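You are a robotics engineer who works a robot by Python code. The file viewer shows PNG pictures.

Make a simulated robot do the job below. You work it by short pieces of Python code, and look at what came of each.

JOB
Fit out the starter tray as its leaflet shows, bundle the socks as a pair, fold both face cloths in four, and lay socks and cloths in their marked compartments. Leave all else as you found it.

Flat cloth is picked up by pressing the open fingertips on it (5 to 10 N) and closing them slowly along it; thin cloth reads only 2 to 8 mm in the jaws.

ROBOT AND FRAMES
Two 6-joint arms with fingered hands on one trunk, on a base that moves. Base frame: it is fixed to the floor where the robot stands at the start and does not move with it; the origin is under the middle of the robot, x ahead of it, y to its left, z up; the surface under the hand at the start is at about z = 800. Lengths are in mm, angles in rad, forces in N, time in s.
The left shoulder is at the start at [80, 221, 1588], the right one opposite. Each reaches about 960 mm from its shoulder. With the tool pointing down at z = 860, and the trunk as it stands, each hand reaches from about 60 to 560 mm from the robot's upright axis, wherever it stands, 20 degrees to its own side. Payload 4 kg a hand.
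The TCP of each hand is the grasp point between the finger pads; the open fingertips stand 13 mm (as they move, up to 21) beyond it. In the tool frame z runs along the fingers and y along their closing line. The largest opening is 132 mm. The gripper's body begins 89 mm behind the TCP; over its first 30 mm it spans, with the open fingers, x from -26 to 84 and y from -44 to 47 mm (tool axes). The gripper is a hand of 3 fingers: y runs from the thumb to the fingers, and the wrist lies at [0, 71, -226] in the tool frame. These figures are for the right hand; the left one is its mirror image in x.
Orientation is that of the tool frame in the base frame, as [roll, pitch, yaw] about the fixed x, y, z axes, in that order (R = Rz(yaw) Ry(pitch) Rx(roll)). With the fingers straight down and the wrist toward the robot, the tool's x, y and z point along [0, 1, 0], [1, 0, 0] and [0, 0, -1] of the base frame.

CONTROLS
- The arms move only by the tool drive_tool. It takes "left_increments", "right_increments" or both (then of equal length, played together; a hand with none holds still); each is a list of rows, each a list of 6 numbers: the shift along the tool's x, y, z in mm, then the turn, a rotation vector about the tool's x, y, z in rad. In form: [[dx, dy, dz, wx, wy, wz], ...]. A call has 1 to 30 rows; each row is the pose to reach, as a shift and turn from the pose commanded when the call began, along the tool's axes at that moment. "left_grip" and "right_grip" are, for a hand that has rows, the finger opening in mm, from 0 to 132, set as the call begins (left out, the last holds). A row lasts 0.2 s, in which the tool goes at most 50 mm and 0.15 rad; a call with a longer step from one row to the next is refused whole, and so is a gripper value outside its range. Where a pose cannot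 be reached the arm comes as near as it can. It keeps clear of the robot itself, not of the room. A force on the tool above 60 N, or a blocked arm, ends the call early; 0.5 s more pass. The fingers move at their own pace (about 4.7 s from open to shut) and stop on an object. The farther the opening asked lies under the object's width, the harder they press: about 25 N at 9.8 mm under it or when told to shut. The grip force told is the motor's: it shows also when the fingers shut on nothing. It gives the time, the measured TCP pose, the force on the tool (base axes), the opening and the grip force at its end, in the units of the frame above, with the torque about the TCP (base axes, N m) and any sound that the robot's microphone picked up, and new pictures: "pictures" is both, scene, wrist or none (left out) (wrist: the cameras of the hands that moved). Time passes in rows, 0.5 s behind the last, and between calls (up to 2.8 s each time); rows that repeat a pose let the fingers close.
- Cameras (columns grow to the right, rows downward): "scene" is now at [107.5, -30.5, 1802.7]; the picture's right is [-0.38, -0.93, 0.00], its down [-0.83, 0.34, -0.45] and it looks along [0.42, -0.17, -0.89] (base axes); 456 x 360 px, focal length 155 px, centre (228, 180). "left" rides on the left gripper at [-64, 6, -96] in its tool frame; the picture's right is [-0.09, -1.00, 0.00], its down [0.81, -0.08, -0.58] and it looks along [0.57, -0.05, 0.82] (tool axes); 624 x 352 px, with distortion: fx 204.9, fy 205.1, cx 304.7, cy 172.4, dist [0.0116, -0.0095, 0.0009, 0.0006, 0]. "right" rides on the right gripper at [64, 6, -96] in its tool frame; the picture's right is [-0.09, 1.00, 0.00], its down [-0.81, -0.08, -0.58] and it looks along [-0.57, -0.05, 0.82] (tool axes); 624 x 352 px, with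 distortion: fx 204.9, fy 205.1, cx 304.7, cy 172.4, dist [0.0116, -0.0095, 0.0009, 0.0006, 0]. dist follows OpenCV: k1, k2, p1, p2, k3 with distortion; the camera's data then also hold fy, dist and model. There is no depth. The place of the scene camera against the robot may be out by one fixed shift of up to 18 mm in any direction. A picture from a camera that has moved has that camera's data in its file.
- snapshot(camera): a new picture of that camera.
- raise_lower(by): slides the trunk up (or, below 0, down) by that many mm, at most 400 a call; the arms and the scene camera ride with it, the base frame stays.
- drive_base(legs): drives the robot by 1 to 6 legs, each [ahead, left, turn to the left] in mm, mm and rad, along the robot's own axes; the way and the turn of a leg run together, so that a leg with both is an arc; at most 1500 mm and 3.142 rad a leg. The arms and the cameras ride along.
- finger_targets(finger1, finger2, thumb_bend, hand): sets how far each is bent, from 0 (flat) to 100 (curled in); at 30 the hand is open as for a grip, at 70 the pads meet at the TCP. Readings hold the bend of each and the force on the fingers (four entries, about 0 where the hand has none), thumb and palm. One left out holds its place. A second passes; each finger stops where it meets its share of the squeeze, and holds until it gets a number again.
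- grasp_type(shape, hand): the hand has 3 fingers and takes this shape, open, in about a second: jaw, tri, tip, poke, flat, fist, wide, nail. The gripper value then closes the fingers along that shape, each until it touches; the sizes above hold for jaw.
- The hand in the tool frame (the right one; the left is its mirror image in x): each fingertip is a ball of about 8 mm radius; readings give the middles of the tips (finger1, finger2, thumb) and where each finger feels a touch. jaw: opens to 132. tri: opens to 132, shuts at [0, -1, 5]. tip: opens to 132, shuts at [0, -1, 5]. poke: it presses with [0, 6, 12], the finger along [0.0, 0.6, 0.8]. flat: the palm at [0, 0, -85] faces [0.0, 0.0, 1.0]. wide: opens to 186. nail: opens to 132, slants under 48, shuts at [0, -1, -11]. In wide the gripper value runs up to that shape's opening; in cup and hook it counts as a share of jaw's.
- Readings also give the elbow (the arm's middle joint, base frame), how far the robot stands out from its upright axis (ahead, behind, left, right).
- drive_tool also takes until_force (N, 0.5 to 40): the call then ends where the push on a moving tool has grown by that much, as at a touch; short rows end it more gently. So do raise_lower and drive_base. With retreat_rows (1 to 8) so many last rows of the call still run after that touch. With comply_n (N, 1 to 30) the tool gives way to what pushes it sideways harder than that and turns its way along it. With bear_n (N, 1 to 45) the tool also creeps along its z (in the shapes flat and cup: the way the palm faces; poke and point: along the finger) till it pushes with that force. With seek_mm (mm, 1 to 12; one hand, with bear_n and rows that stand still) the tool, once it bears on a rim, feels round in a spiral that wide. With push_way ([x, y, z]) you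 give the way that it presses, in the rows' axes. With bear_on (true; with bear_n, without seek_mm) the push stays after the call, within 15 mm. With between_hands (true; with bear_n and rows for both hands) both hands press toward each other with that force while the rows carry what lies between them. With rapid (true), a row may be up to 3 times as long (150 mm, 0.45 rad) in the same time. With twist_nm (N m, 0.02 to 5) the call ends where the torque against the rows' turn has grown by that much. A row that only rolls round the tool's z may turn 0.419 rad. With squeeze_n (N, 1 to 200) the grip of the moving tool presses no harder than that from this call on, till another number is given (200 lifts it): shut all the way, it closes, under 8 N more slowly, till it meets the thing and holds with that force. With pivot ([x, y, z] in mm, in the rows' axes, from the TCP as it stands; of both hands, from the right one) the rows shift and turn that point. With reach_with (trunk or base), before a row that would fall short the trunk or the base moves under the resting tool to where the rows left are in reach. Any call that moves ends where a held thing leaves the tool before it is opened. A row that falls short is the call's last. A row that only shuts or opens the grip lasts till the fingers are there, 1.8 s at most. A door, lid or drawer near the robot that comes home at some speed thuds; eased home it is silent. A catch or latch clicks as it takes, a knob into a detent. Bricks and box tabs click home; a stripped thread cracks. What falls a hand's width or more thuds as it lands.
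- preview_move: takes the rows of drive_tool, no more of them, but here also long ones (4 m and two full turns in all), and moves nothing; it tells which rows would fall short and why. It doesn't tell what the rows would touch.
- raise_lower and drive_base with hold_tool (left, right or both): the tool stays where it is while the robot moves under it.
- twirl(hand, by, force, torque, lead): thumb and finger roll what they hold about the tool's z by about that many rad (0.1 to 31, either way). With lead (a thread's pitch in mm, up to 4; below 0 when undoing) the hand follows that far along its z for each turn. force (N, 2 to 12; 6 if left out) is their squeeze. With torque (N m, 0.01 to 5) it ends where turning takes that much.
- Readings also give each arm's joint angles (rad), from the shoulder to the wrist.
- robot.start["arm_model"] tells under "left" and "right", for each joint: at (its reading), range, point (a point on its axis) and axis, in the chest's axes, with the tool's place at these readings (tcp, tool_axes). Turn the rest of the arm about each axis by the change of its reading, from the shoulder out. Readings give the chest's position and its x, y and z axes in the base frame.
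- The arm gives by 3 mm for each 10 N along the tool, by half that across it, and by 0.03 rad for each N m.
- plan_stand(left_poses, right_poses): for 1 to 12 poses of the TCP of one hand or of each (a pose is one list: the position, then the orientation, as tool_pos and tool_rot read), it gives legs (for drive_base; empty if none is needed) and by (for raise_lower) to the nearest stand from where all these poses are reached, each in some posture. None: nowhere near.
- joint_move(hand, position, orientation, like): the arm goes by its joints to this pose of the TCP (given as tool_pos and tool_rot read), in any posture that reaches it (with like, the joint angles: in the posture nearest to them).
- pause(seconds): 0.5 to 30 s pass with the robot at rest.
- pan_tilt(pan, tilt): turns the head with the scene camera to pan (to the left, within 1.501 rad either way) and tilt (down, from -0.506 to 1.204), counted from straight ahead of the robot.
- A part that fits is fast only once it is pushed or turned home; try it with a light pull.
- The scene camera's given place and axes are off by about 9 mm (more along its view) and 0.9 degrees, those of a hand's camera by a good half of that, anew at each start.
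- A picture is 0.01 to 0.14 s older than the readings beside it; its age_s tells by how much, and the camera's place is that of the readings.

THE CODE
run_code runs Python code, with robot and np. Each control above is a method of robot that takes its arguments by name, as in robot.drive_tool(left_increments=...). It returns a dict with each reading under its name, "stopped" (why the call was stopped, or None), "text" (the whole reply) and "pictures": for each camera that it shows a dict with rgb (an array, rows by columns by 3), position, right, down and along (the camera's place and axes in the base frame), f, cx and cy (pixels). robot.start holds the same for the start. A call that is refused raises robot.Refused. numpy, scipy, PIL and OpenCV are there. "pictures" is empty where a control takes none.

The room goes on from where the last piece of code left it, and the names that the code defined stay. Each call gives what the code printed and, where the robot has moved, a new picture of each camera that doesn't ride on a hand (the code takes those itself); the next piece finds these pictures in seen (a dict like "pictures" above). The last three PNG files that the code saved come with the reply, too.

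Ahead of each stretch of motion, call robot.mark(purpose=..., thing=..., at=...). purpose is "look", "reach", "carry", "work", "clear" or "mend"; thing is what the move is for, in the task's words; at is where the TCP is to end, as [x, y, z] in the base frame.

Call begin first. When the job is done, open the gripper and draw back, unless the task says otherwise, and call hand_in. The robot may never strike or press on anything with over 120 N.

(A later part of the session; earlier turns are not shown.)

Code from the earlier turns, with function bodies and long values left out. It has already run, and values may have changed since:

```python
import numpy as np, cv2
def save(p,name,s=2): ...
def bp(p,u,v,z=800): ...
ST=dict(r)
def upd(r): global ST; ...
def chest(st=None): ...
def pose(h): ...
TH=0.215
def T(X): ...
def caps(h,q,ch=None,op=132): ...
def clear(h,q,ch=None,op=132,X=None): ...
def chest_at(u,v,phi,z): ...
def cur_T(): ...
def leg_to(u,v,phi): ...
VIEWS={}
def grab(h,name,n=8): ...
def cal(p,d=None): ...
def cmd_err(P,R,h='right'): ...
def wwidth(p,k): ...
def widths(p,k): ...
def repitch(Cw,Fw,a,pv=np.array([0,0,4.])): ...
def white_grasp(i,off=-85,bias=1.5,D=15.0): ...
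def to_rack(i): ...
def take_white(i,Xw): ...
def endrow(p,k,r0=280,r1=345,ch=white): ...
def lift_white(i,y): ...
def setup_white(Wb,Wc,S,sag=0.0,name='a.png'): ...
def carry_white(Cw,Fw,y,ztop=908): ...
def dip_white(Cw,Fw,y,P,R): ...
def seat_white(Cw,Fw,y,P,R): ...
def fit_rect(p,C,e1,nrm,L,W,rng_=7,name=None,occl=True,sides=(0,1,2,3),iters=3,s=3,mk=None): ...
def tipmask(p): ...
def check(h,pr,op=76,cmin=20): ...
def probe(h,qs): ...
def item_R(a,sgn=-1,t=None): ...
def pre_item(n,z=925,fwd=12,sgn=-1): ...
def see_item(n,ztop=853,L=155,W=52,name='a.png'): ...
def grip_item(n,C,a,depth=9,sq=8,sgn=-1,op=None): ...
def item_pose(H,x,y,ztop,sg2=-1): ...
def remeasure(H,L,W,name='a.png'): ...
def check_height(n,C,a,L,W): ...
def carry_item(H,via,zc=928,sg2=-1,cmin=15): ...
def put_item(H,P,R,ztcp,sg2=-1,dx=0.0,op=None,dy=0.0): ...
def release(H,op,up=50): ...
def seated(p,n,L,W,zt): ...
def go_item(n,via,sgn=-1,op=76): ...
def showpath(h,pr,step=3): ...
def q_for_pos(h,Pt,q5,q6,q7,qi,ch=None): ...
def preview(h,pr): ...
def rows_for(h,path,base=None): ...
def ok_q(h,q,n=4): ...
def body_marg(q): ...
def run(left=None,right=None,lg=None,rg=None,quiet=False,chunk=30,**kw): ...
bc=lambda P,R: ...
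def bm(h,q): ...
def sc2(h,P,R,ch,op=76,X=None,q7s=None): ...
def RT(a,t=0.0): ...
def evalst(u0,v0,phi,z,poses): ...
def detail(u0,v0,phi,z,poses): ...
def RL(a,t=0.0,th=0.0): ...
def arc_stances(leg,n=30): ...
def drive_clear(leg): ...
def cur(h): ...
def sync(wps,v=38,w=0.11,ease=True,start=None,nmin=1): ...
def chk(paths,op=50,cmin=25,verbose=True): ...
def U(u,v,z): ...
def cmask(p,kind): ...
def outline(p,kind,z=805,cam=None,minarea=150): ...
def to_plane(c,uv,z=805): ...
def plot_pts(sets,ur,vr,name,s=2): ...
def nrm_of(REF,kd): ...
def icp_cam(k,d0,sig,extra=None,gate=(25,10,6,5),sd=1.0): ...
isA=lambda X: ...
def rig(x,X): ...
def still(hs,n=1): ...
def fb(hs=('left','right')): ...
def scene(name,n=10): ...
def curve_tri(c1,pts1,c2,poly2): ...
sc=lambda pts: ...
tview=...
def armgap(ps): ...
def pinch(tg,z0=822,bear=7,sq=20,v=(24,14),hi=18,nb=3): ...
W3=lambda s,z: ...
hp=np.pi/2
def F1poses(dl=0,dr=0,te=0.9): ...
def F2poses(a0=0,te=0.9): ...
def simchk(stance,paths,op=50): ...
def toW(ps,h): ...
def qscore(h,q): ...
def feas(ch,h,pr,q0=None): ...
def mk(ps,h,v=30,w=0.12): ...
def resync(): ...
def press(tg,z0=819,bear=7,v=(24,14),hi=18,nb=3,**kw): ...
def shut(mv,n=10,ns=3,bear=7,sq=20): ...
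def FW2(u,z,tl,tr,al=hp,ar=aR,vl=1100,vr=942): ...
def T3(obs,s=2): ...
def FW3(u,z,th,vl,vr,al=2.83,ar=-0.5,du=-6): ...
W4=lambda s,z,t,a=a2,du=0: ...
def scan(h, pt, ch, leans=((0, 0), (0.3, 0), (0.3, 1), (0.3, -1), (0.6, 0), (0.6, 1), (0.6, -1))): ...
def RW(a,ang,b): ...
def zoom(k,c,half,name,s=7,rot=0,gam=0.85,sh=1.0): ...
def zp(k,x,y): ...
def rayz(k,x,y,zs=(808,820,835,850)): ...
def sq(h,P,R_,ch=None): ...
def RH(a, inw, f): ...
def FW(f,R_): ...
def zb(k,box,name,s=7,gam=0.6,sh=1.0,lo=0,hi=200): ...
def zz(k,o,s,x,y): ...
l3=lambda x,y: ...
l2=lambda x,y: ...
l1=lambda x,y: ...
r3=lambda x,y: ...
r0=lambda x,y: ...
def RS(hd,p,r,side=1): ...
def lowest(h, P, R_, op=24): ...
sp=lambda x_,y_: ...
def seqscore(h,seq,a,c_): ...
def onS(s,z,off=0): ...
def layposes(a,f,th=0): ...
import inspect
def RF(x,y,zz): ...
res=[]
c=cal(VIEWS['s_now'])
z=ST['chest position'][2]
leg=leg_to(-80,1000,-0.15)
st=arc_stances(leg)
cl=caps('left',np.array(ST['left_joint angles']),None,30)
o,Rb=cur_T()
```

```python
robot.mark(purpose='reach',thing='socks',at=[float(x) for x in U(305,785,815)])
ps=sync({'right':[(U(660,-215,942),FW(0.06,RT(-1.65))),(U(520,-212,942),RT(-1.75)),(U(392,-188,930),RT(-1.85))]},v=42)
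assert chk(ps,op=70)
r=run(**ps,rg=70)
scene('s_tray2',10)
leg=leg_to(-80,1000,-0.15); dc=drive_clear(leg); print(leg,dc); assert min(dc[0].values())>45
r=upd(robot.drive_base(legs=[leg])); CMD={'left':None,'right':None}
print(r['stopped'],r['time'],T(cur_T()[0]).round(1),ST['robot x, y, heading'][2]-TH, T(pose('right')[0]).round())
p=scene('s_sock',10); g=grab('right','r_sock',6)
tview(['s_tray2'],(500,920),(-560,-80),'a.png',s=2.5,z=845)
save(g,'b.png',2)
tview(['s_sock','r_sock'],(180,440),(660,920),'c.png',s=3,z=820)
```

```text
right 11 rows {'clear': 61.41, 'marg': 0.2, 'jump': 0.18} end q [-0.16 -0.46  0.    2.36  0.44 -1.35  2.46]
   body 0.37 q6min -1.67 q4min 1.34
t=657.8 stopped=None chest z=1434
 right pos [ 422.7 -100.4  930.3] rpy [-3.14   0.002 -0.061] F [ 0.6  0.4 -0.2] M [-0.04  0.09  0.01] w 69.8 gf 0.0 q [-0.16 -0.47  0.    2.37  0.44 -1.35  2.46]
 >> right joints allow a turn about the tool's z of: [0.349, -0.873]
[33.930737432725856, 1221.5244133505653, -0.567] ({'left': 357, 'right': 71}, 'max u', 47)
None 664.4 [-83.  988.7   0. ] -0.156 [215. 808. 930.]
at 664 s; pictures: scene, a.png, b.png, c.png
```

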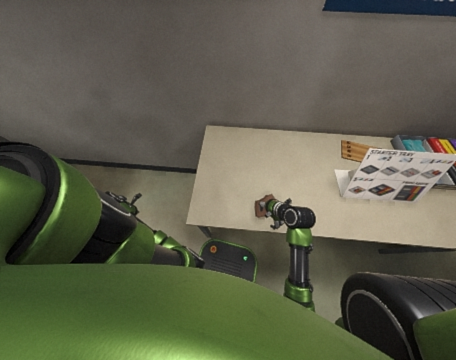

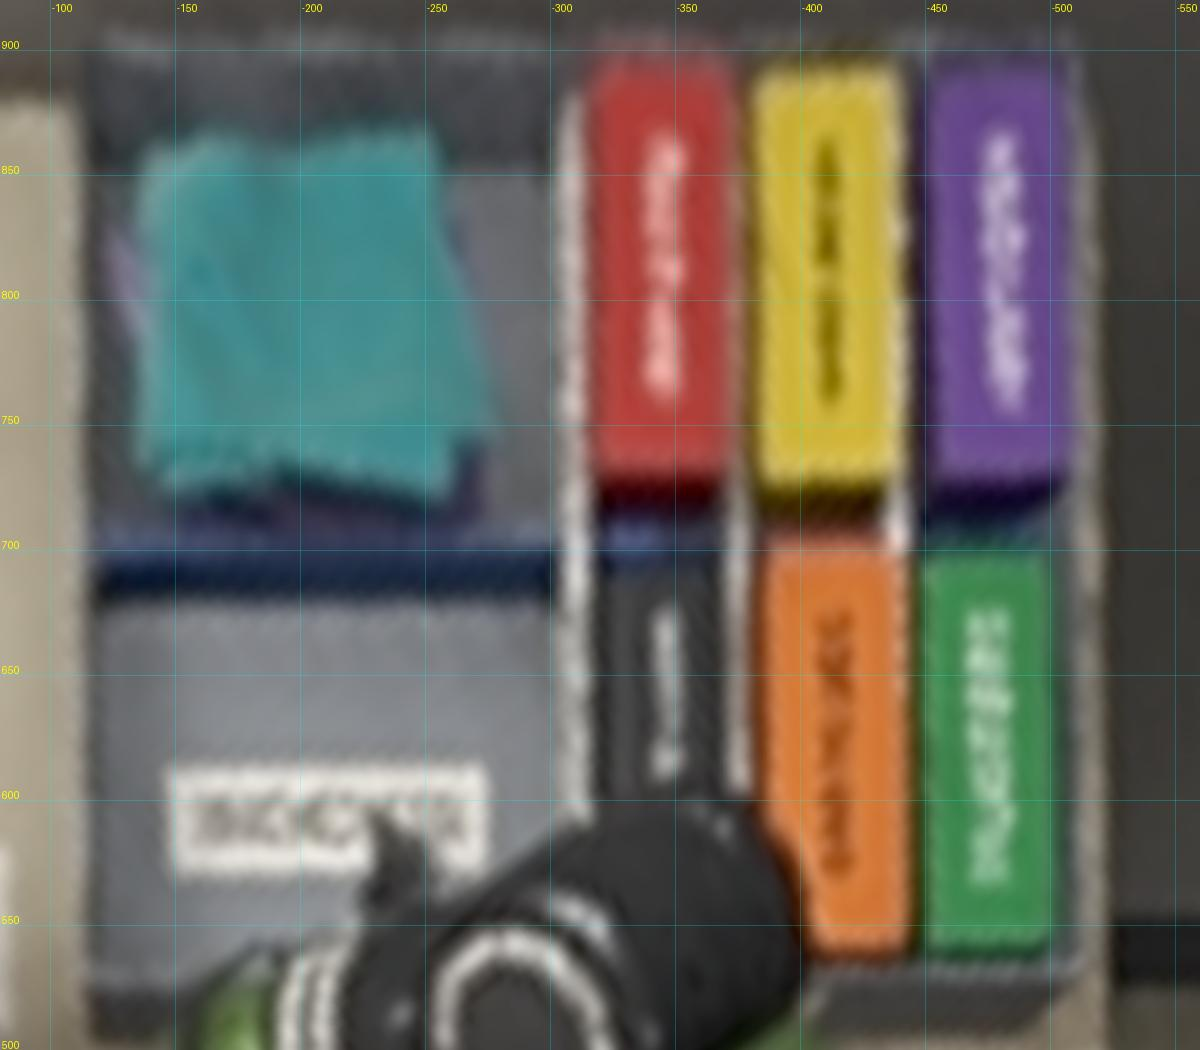

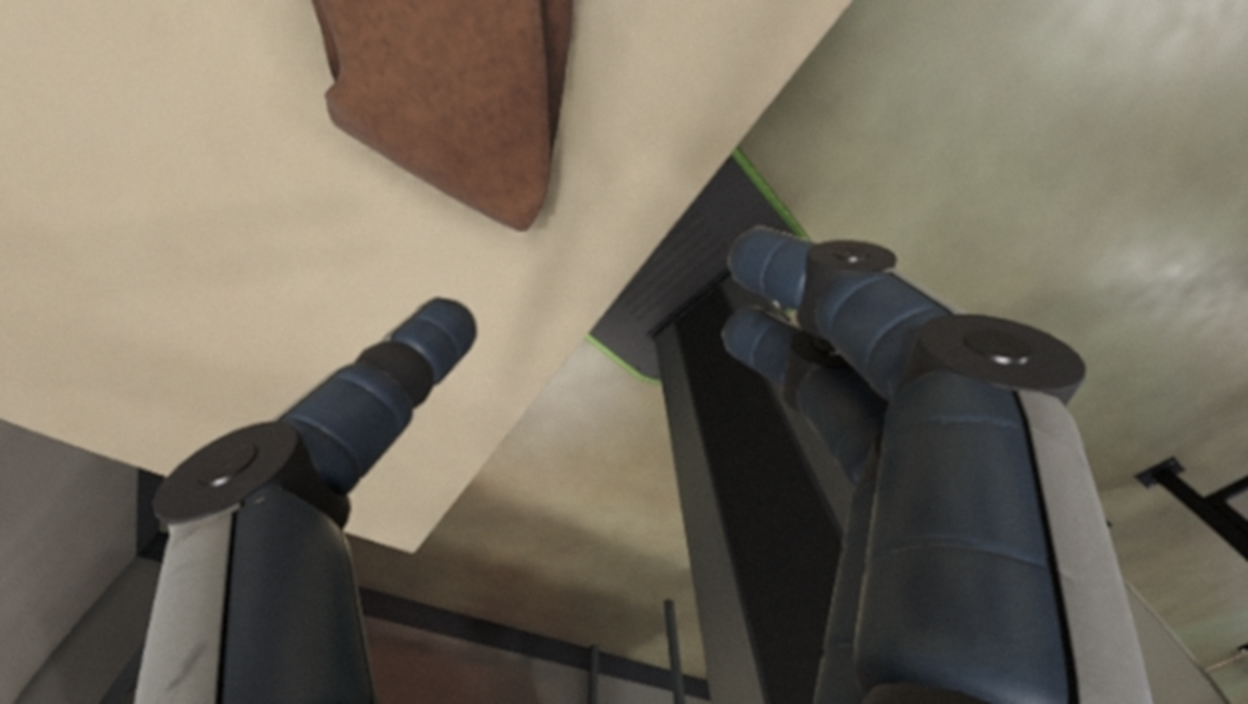

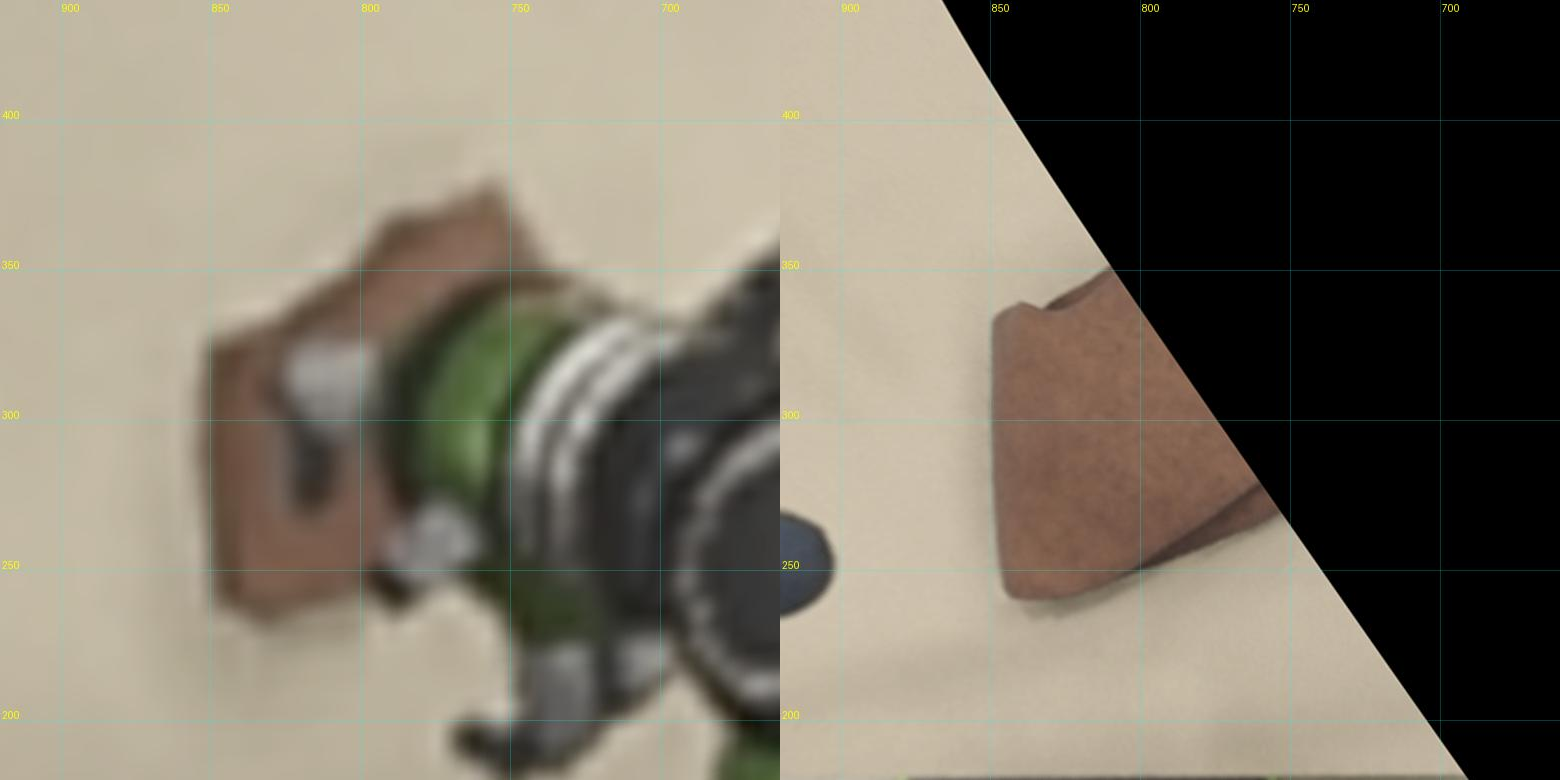

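```python
robot.mark(purpose='reach',thing='socks',at=[float(x) for x in U(311,781,815)])
Rk=RT(-2.67)
ps=sync({'right':[(U(285,787,910),RT(-2.6)),(U(311,781,868),Rk)]},v=[16,12])
assert chk(ps,op=130)
r=run(**ps,rg=130)
g=grab('right','r_sock2',6)
save(g,'b.png',2)
tips=[T(np.array(t)) for t in ST['right_fingertips']]; print(np.round(tips))
tview(['r_sock2'],(200,420),(680,900),'c.png',s=4,z=812,pts=[t[:2]+np.array([a,b]) for t in tips for a in np.arange(-2,2.1,.25) for b in np.arange(-2,2.1,.25)])
```

```text
right 10 rows {'clear': 376.06, 'marg': 0.23, 'jump': 0.05} end q [-0.12 -0.24  0.    2.02  0.35 -1.17  2.59]
   body 0.4 q6min -1.36 q4min 2.02
t=666.9 stopped=None chest z=1434
 right pos [137.5 830.4 867.7] rpy [ 3.138  0.003 -0.881] F [ 0.8  0.3 -0.2] M [-0.04  0.13  0.  ] w 129.1 gf 0.0 q [-0.12 -0.25  0.    2.03  0.35 -1.17  2.59]
 >> right joints allow a turn about the tool's z of: [0.175, -1.396]
[[ 27.  68.   5.]
 [  4.  74.   5.]
 [-16. -72.   4.]]
at 667 s; pictures: scene, b.png, c.png
```

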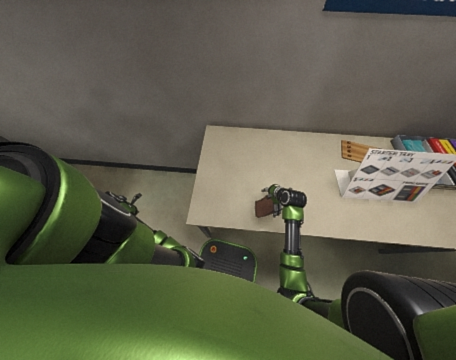

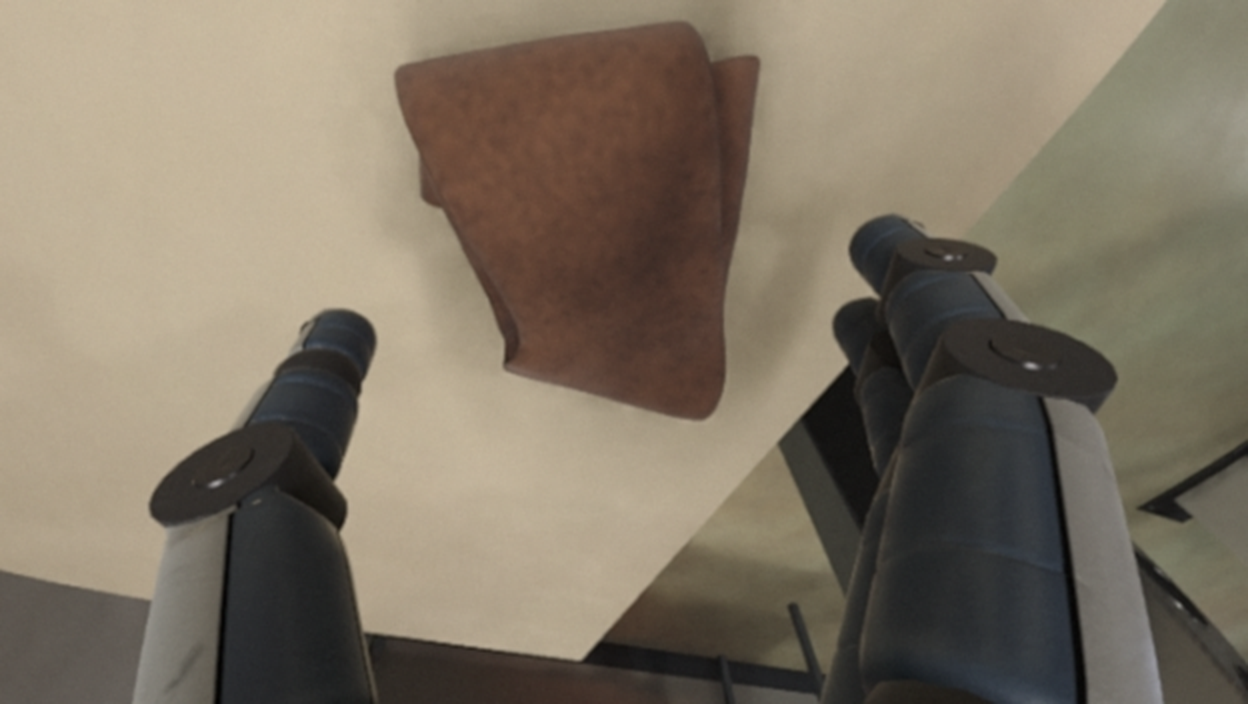

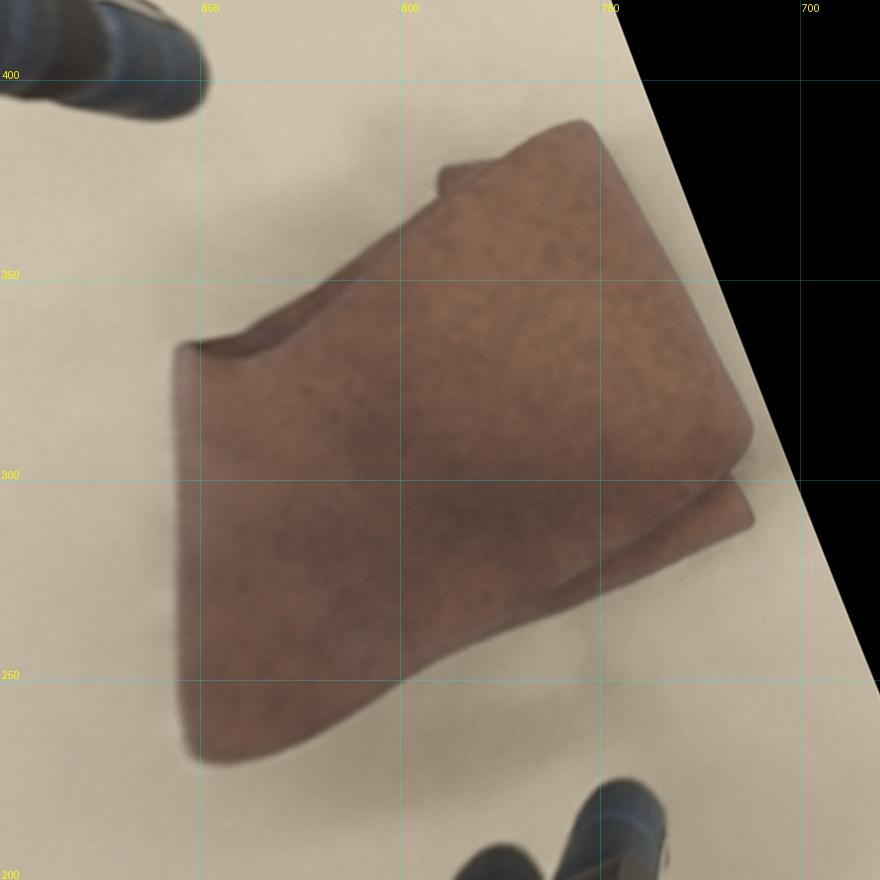

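```python
robot.mark(purpose='reach',thing='socks',at=[float(x) for x in U(318,773,815)])
ps=sync({'right':[(U(318,773,838),Rk),(U(318,773,816),Rk)]},v=[14,10]); assert chk(ps,op=130,verbose=False)
r=run(**ps,quiet=True); assert r['stopped'] is None
r=run(**still(('right',),2),bear_n=4,quiet=True); fb(('right',))
g=grab('right','r_sock3',4); save(g,'b.png',2)
print(T(pose('right')[0]),ST['right_force'])
```

```text
right T [318.6 774.1 813.2] w 129.1 gf 0.1 F [0.0, -0.3, 0.0] ff [0.0, 0.0, 0.0, 0.1, 0.0, 0.0] tips [[11.9, 72.5, 5.4], [-11.8, 72.8, 4.9], [-0.3, -73.9, 3.7]]
[318.577 774.054 813.2  ] [0.0, -0.3, 0.0]
at 669 s; pictures: scene, b.png
```

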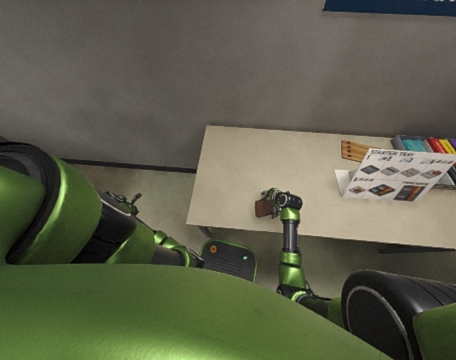

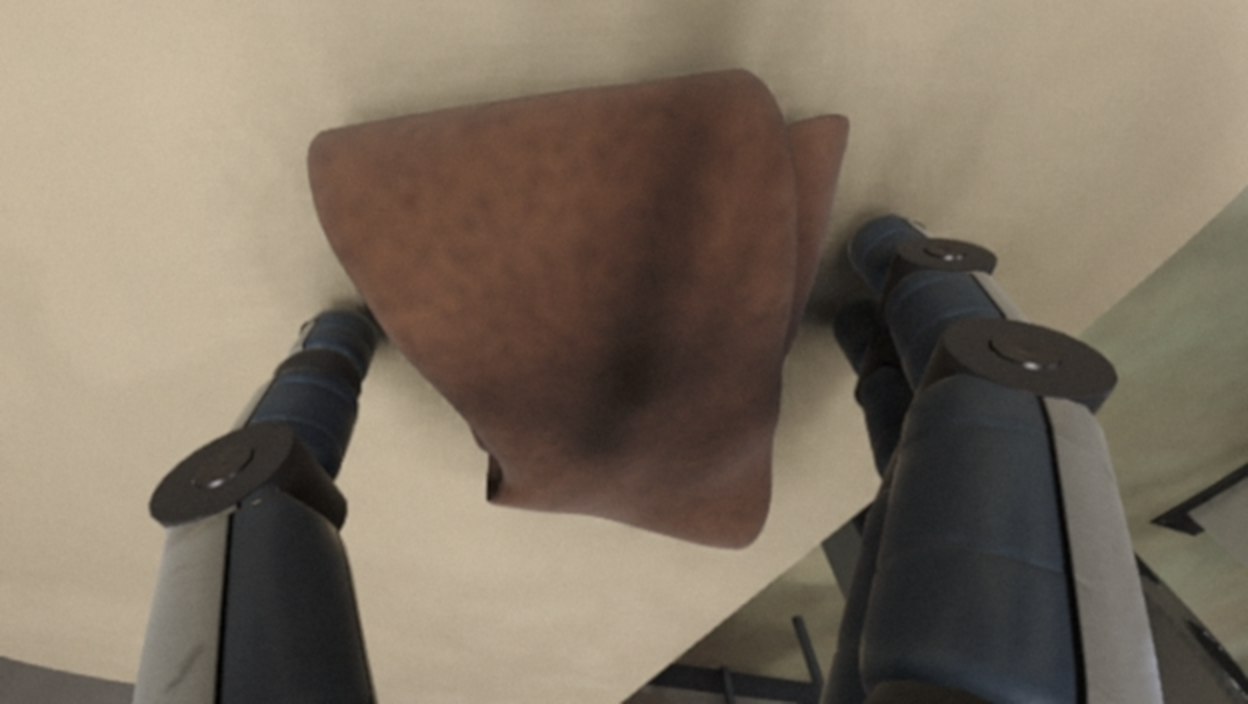

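```python
P,R_=cur('right'); D=U(-0.89*3,-0.45*3,0)-U(0,0,0)
rows=[(P+D*min(k,6)/6+np.array([0,0,-4*max(0,min(k-13,8))/8]),R_) for k in range(1,24)]
r=run(right=rows,rg=0,bear_n=4,squeeze_n=15,quiet=True); fb(('right',)); print(r['time'],r['stopped'])
g=grab('right','r_sock4',6); save(g,'b.png',2)
p=scene('s_sock4',8); tview(['s_sock4'],(200,420),(680,900),'c.png',s=4,z=815)
```

```text
right T [316.1 772.5 815. ] w 3.5 gf 15.3 F [2.1, 0.1, 3.9] ff [0.0, 1.3, 0.1, 0.1, 2.4, 0.0] tips [[12.2, 9.6, 6.2], [-11.8, 7.5, 5.9], [0.0, -14.9, 5.5]]
679.0 None
at 679 s; pictures: scene, b.png, c.png
```

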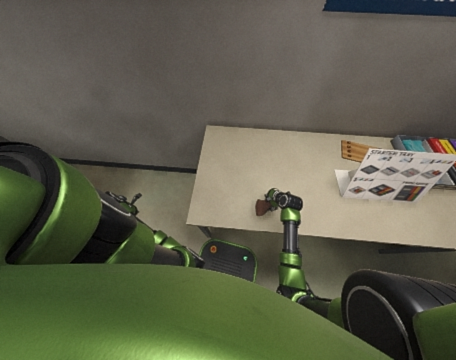

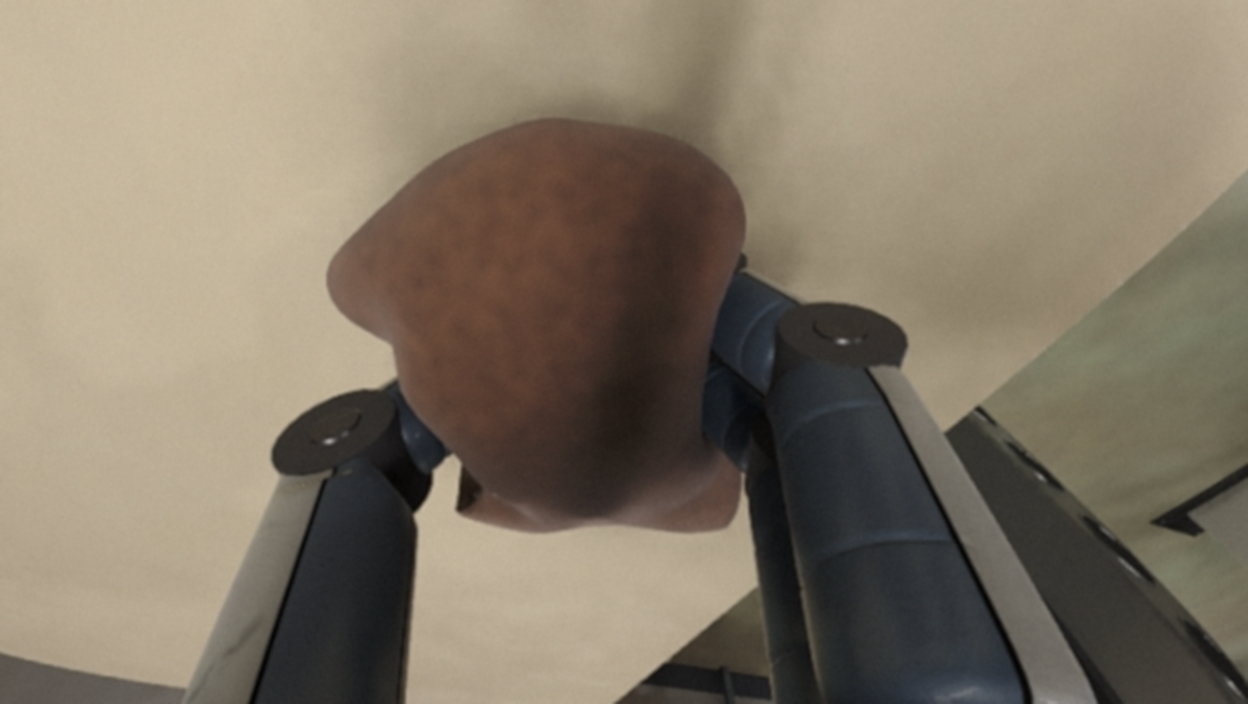

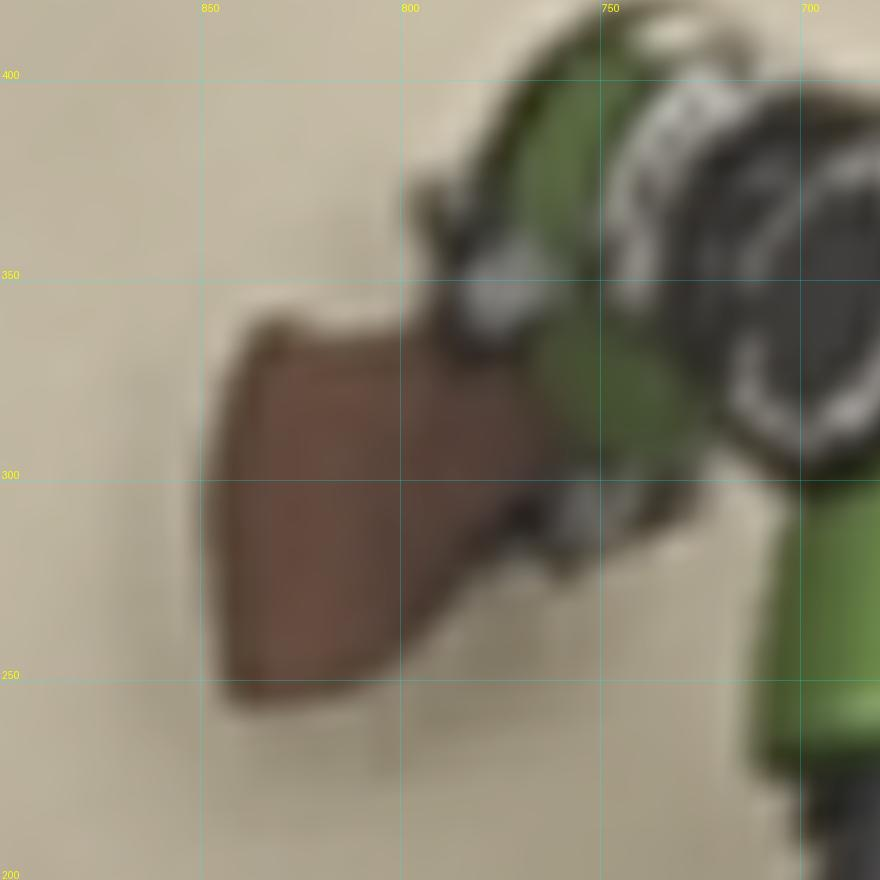

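```python
robot.mark(purpose='carry',thing='socks',at=[float(x) for x in U(632,-210,828)])
ps=sync({'right':[(U(316,772.5,835),Rk),(U(308,775,885),Rk)]},v=[8,14]); assert chk(ps,op=10,verbose=False)
r=run(**ps,quiet=True); fb(('right',))
g=grab('right','r_sock5',6); save(g,'b.png',2)
gl=grab('left','l_sock5',6); save(gl,'a.png',2)
p=scene('s_sock5',8); zb('s_sock5',(230,160,330,250),'c.png',9,0.8)
```

```text
right T [307.6 775.3 883.2] w 3.5 gf 14.8 F [0.4, 0.3, -0.2] ff [0.1, 0.1, 0.1, 0.0, 0.0, 0.0] tips [[12.2, 9.6, 6.2], [-11.8, 7.5, 5.9], [0.0, -14.9, 5.5]]
at 681 s; pictures: scene, b.png, a.png, c.png
```

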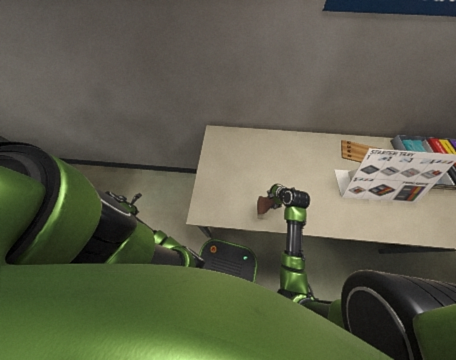

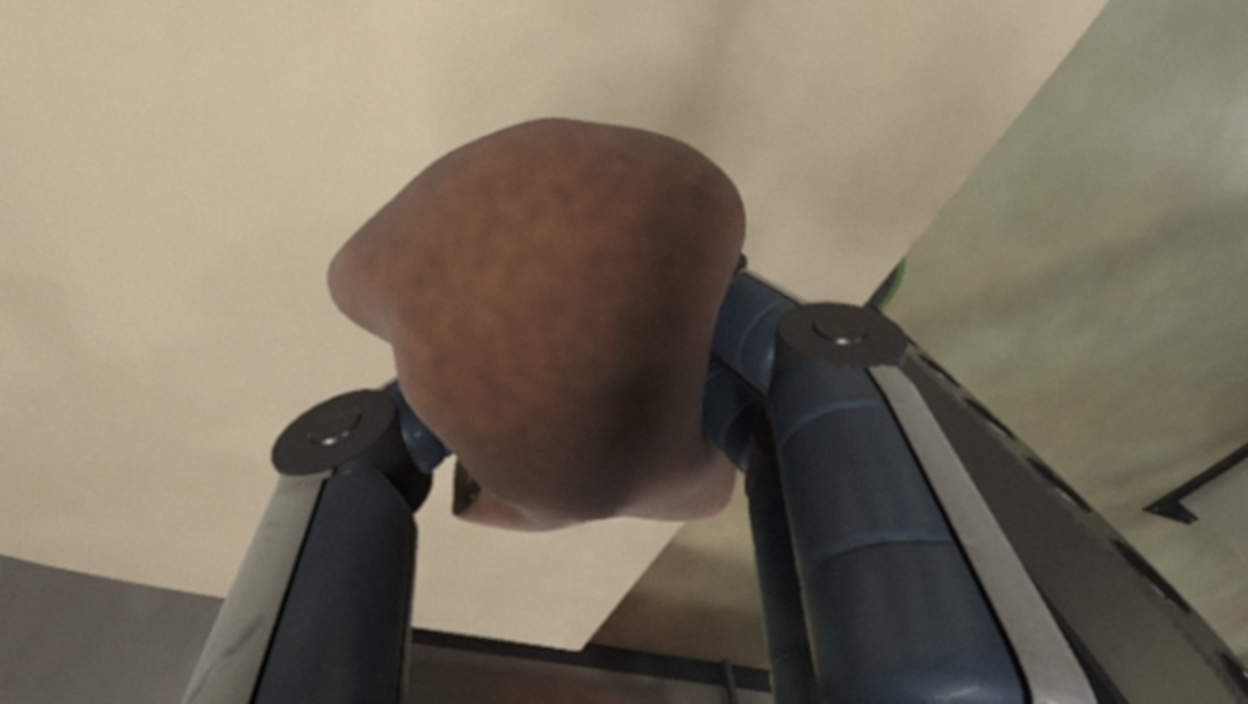

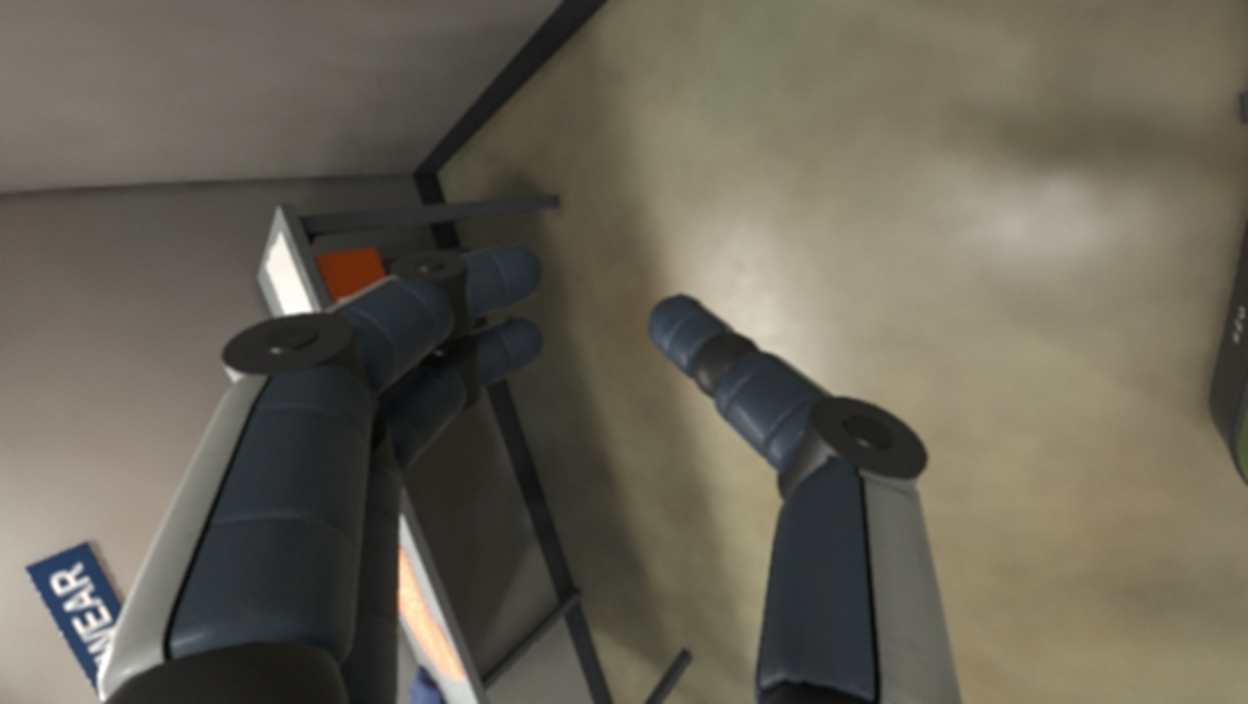

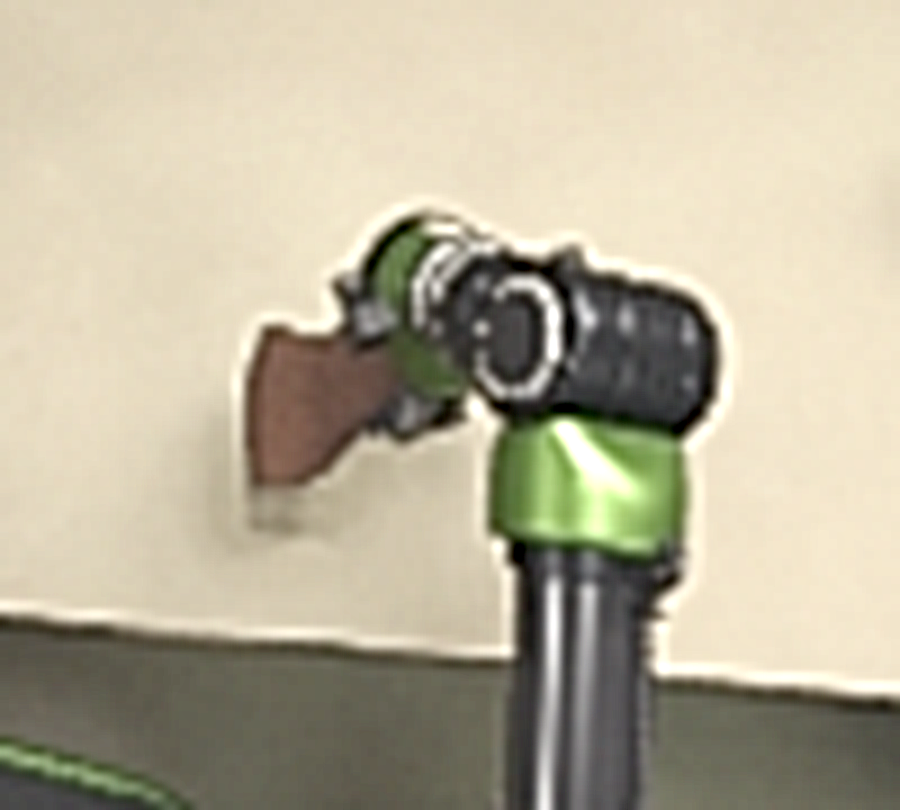

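```python
o,Rb=cur_T(); ph=ST['robot x, y, heading'][2]-TH
Pt=RF(322,-135,935); print(T(Pt))
ps=sync({'right':[(Pt,RT(ph-2.25))]},v=22); assert chk(ps,op=10)
r=run(**ps,quiet=True); fb(('right',))
leg=leg_to(44,-190,0.42); dc=drive_clear(leg); print(leg,dc); assert min(dc[0].values())>45
r=upd(robot.drive_base(legs=[leg])); CMD={'left':None,'right':None}
print(r['stopped'],r['time'],T(cur_T()[0]).round(1),ST['robot x, y, heading'][2]-TH, T(pose('right')[0]).round()); fb(('right',))
p=scene('s_t3',10); g=grab('right','r_t3',6)
tview(['s_t3'],(250,920),(-560,-20),'a.png',s=1.7,z=845)
save(g,'b.png',2)
```

```text
[214.155 805.375 935.   ]
right 7 rows {'clear': 381.59, 'marg': 0.19, 'jump': 0.05} end q [-0.14 -0.46  0.    2.37  0.47 -1.39  2.43]
   body 0.38 q6min -1.39 q4min 2.1
  right T [213.4 805.6 933. ] w 3.5 gf 15.1 F [0.9, 0.4, -0.6] ff [0.0, 0.0, 0.1, 0.0, 0.1, 0.0] tips [[12.2, 9.6, 6.2], [-11.8, 7.5, 5.9], [0.0, -14.9, 5.5]]
[-29.698996734242954, -1201.7641591795043, 0.5760000000000001] ({'left': 361, 'right': 94}, 'max u', 44)
None 714.8 [  42.5 -178.7    0. ] 0.42300000000000004 [ 394. -172.  933.]
  right T [ 393.5 -171.7  933. ] w 3.5 gf 14.7 F [0.3, 0.0, -0.6] ff [0.1, 0.0, 0.0, 0.0, 0.0, 0.0] tips [[12.2, 9.6, 6.2], [-11.8, 7.5, 5.9], [-0.3, -14.1, 3.7]]
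at 715 s; pictures: scene, a.png, b.png
```

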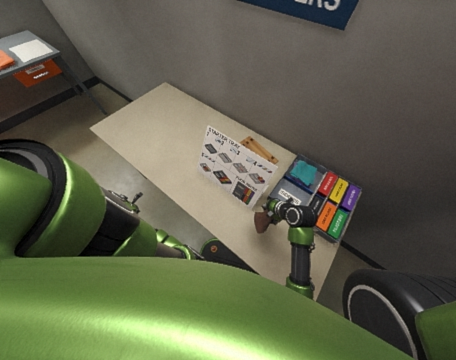

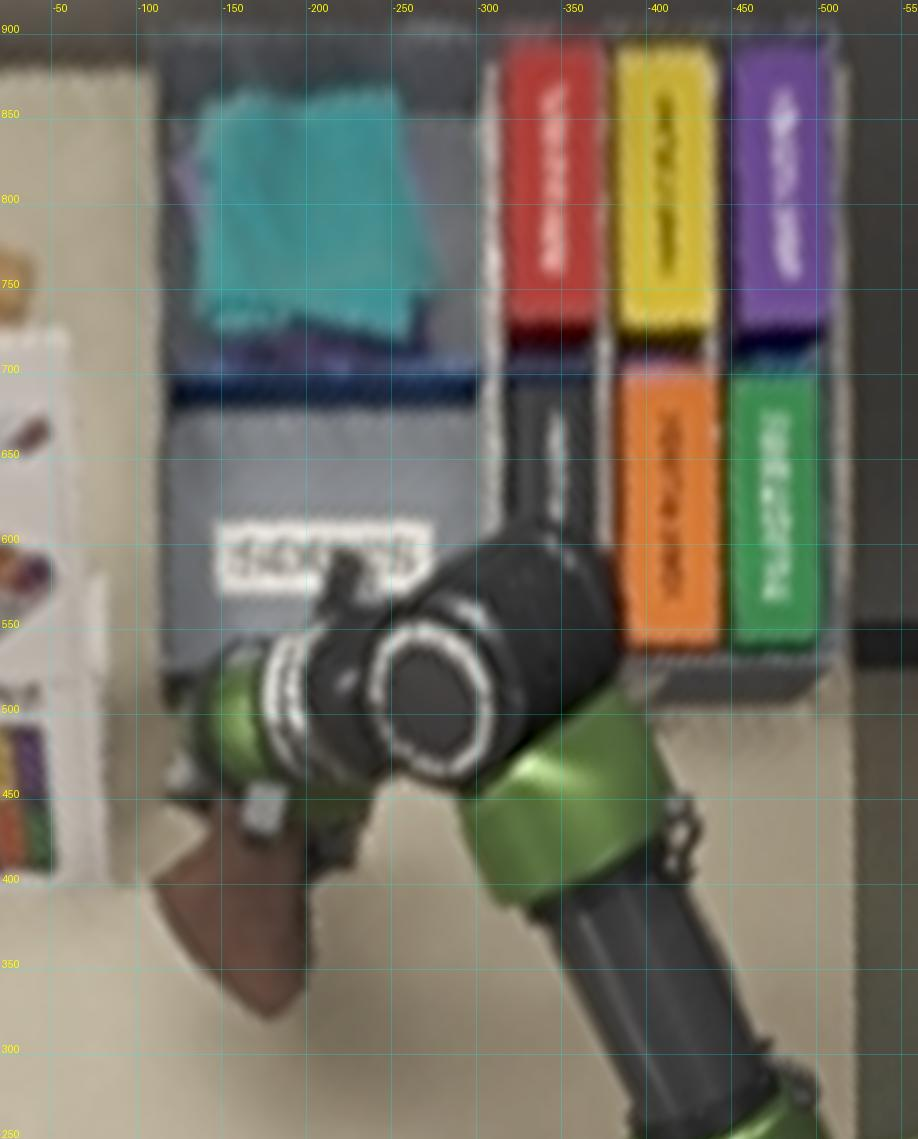

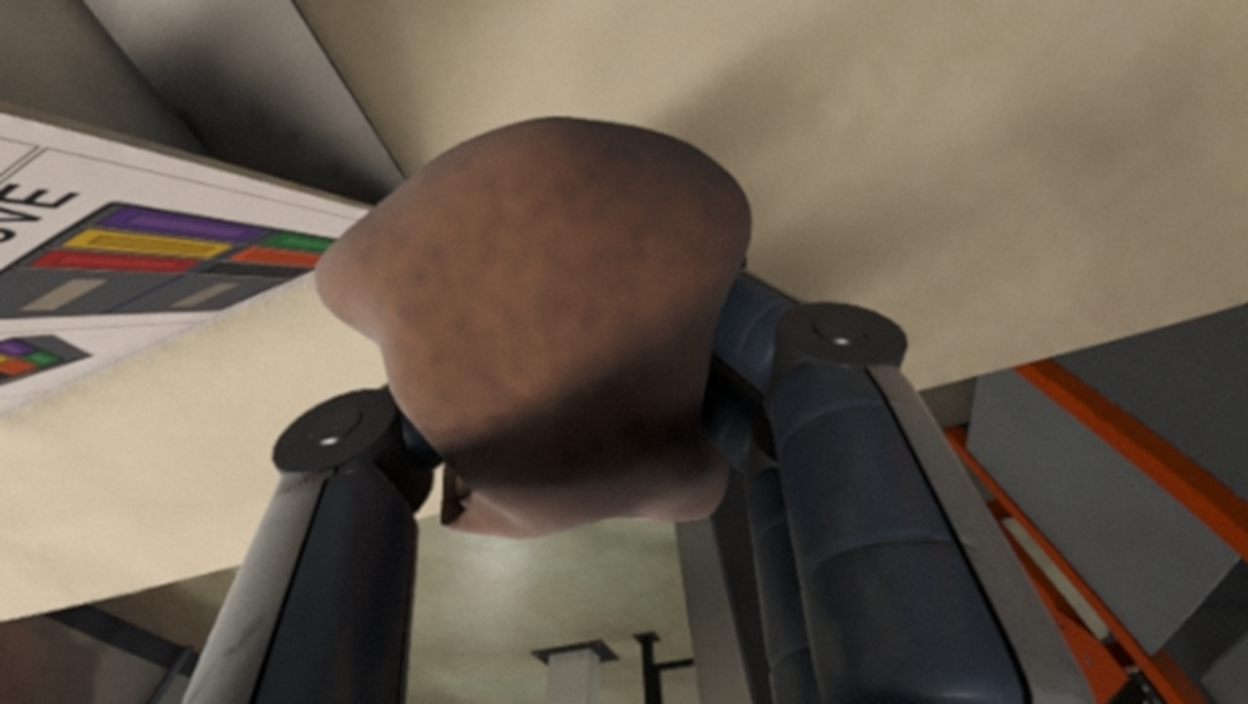

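```python
print(ST['time'] if 'time' in ST else '', T(pose('right')[0]).round(1), ST['right_grip_width'])
robot.mark(purpose='carry',thing='socks',at=[float(x) for x in U(634,-211,825)])
Rq=RT(-1.6)
ps=sync({'right':[(U(500,-205,938),RT(-1.74)),(U(610,-211,922),RT(-1.64)),(U(634,-211,868),Rq),(U(635,-211,826),Rq)]},v=[34,32,18,11])
assert chk(ps,op=10)
r=run(**ps); fb(('right',))
p=scene('s_t4',10); g=grab('right','r_t4',6)
tview(['s_t4'],(480,920),(-420,-60),'a.png',s=2.4,z=825)
save(g,'b.png',2)
```

```text
714.8 [ 393.5 -171.7  933. ] 3.5
right 15 rows {'clear': 64.13, 'marg': 0.22, 'jump': 0.12} end q [ 0.27  0.14  0.    1.49  0.69 -1.5   1.75]
   body 0.41 q6min -1.7 q4min 1.49
t=719.1 stopped=None chest z=1434
 right pos [665.6 -70.1 826.7] rpy [3.14  0.002 0.182] F [0.6 0.4 0.1] M [-0.08  0.09 -0.04] w 3.5 gf 14.7 q [ 0.27  0.13  0.    1.52  0.68 -1.51  1.76]
 >> right joints allow a turn about the tool's z of: [1.047, -0.873]
  right T [ 635.3 -210.5  826.7] w 3.5 gf 14.7 F [0.6, 0.4, 0.1] ff [0.0, 0.1, 0.1, 0.0, 0.1, 0.1] tips [[12.2, 9.6, 6.2], [-11.8, 7.5, 5.9], [-0.3, -14.1, 3.7]]
at 719 s; pictures: scene, a.png, b.png
```

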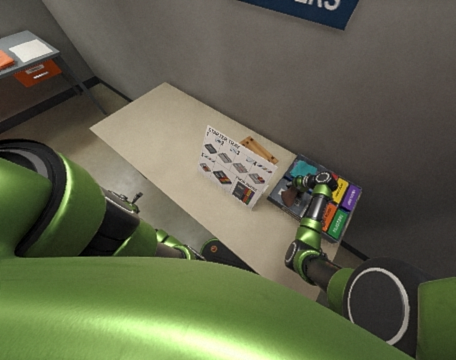

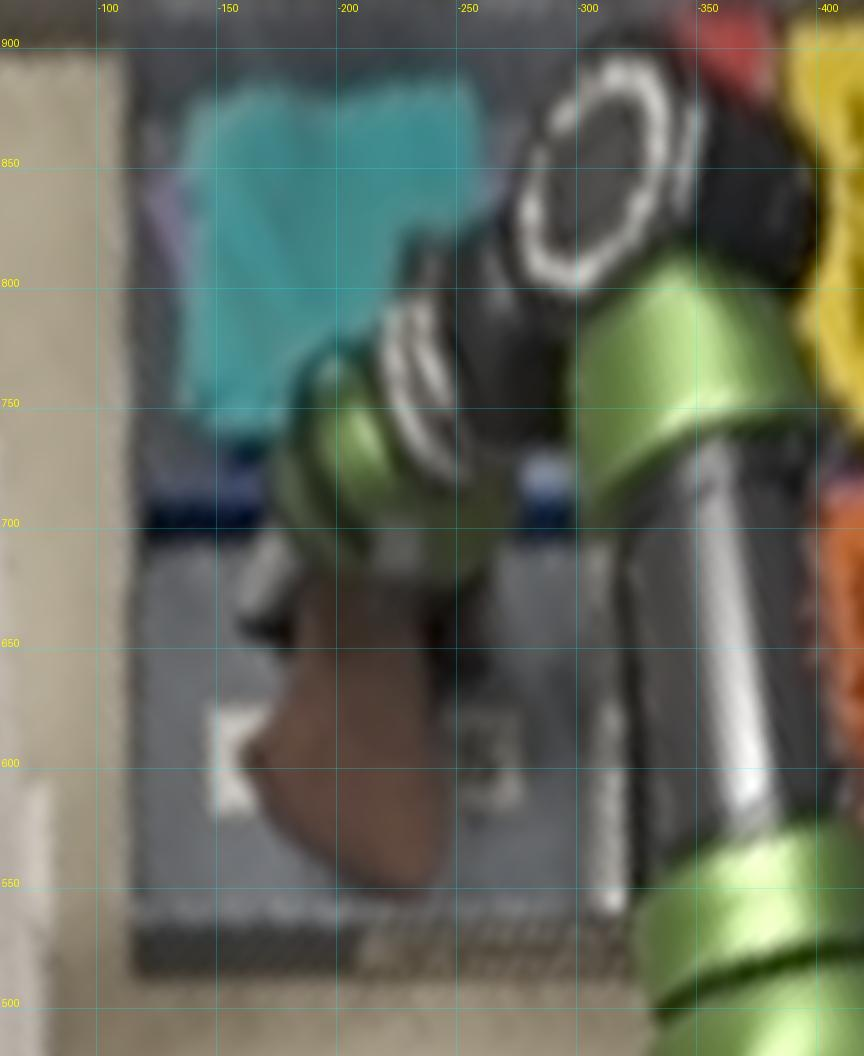

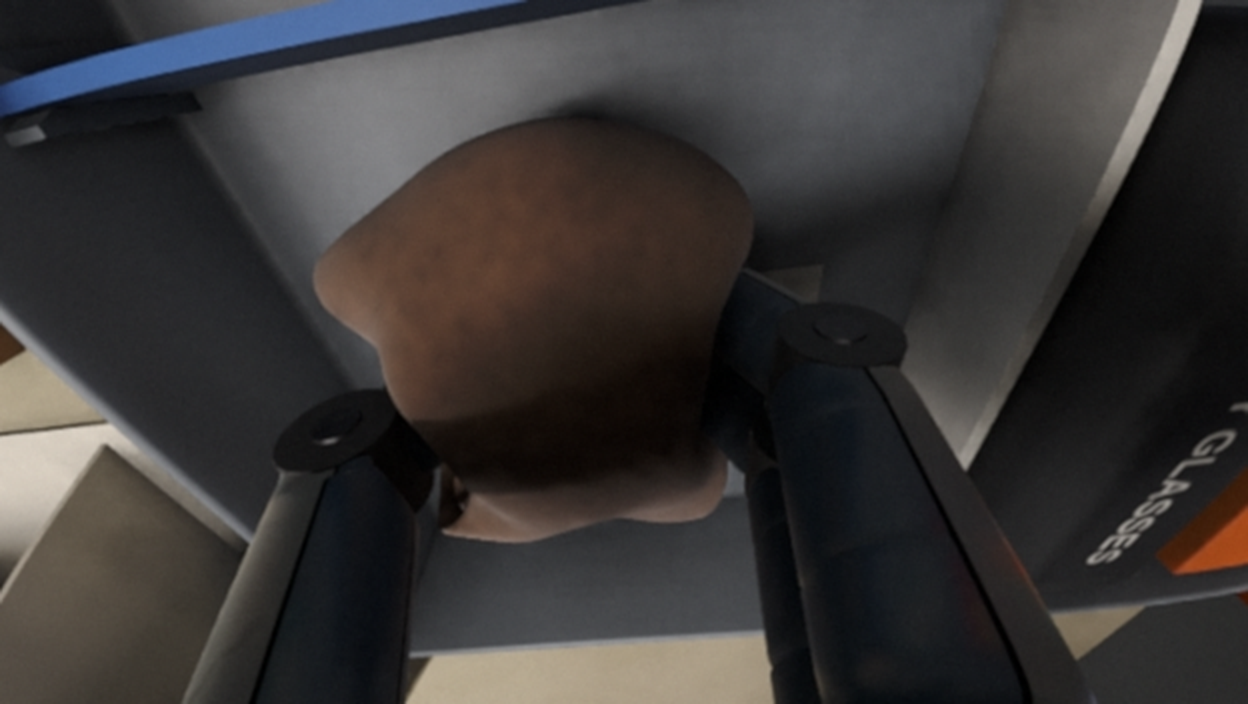

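```python
robot.mark(purpose='clear',thing='socks',at=[float(x) for x in U(650,-213,925)])
rows=[(U(635,-210.5,826.5+4.5*min(k,7)/7),Rq) for k in range(1,19)]
ps=sync({'right':[(U(636,-211,870),Rq),(U(650,-213,925),FW(0.04,RT(-1.65)))]},v=[12,22],start={'right':rows[-1]})
ps={'right':rows+ps['right']}; print(len(ps['right'])); assert chk(ps,op=112,cmin=20)
r=run(**ps,rg=112); fb(('right',))
p=scene('s_t5',10); g=grab('right','r_t5',6)
tview(['s_t5','r_t5'],(500,740),(-330,-90),'a.png',s=3.3,z=825)
save(g,'b.png',2)
```

```text
25
right 25 rows {'clear': 109.64, 'marg': 0.34, 'jump': 0.05} end q [ 0.28  0.17  0.    1.75  0.67 -1.66  1.94]
   body 0.55 q6min -1.66 q4min 1.5
t=724.7 stopped=None chest z=1434
 right pos [680.5 -69.2 925.5] rpy [-3.136 -0.04   0.134] F [ 0.5  0.4 -0.4] M [-0.04  0.06 -0.01] w 112.3 gf 0.0 q [ 0.28  0.16  0.    1.77  0.68 -1.67  1.94]
 >> right joints allow a turn about the tool's z of: [1.047, -0.524]
  right T [ 650.1 -212.8  925.5] w 112.3 gf 0.0 F [0.5, 0.4, -0.4] ff [0.0, 0.0, 0.1, 0.0, 0.0, 0.1] tips [[11.8, 64.4, 5.6], [-12.3, 63.6, 5.0], [0.2, -65.0, 4.1]]
at 725 s; pictures: scene, a.png, b.png
```

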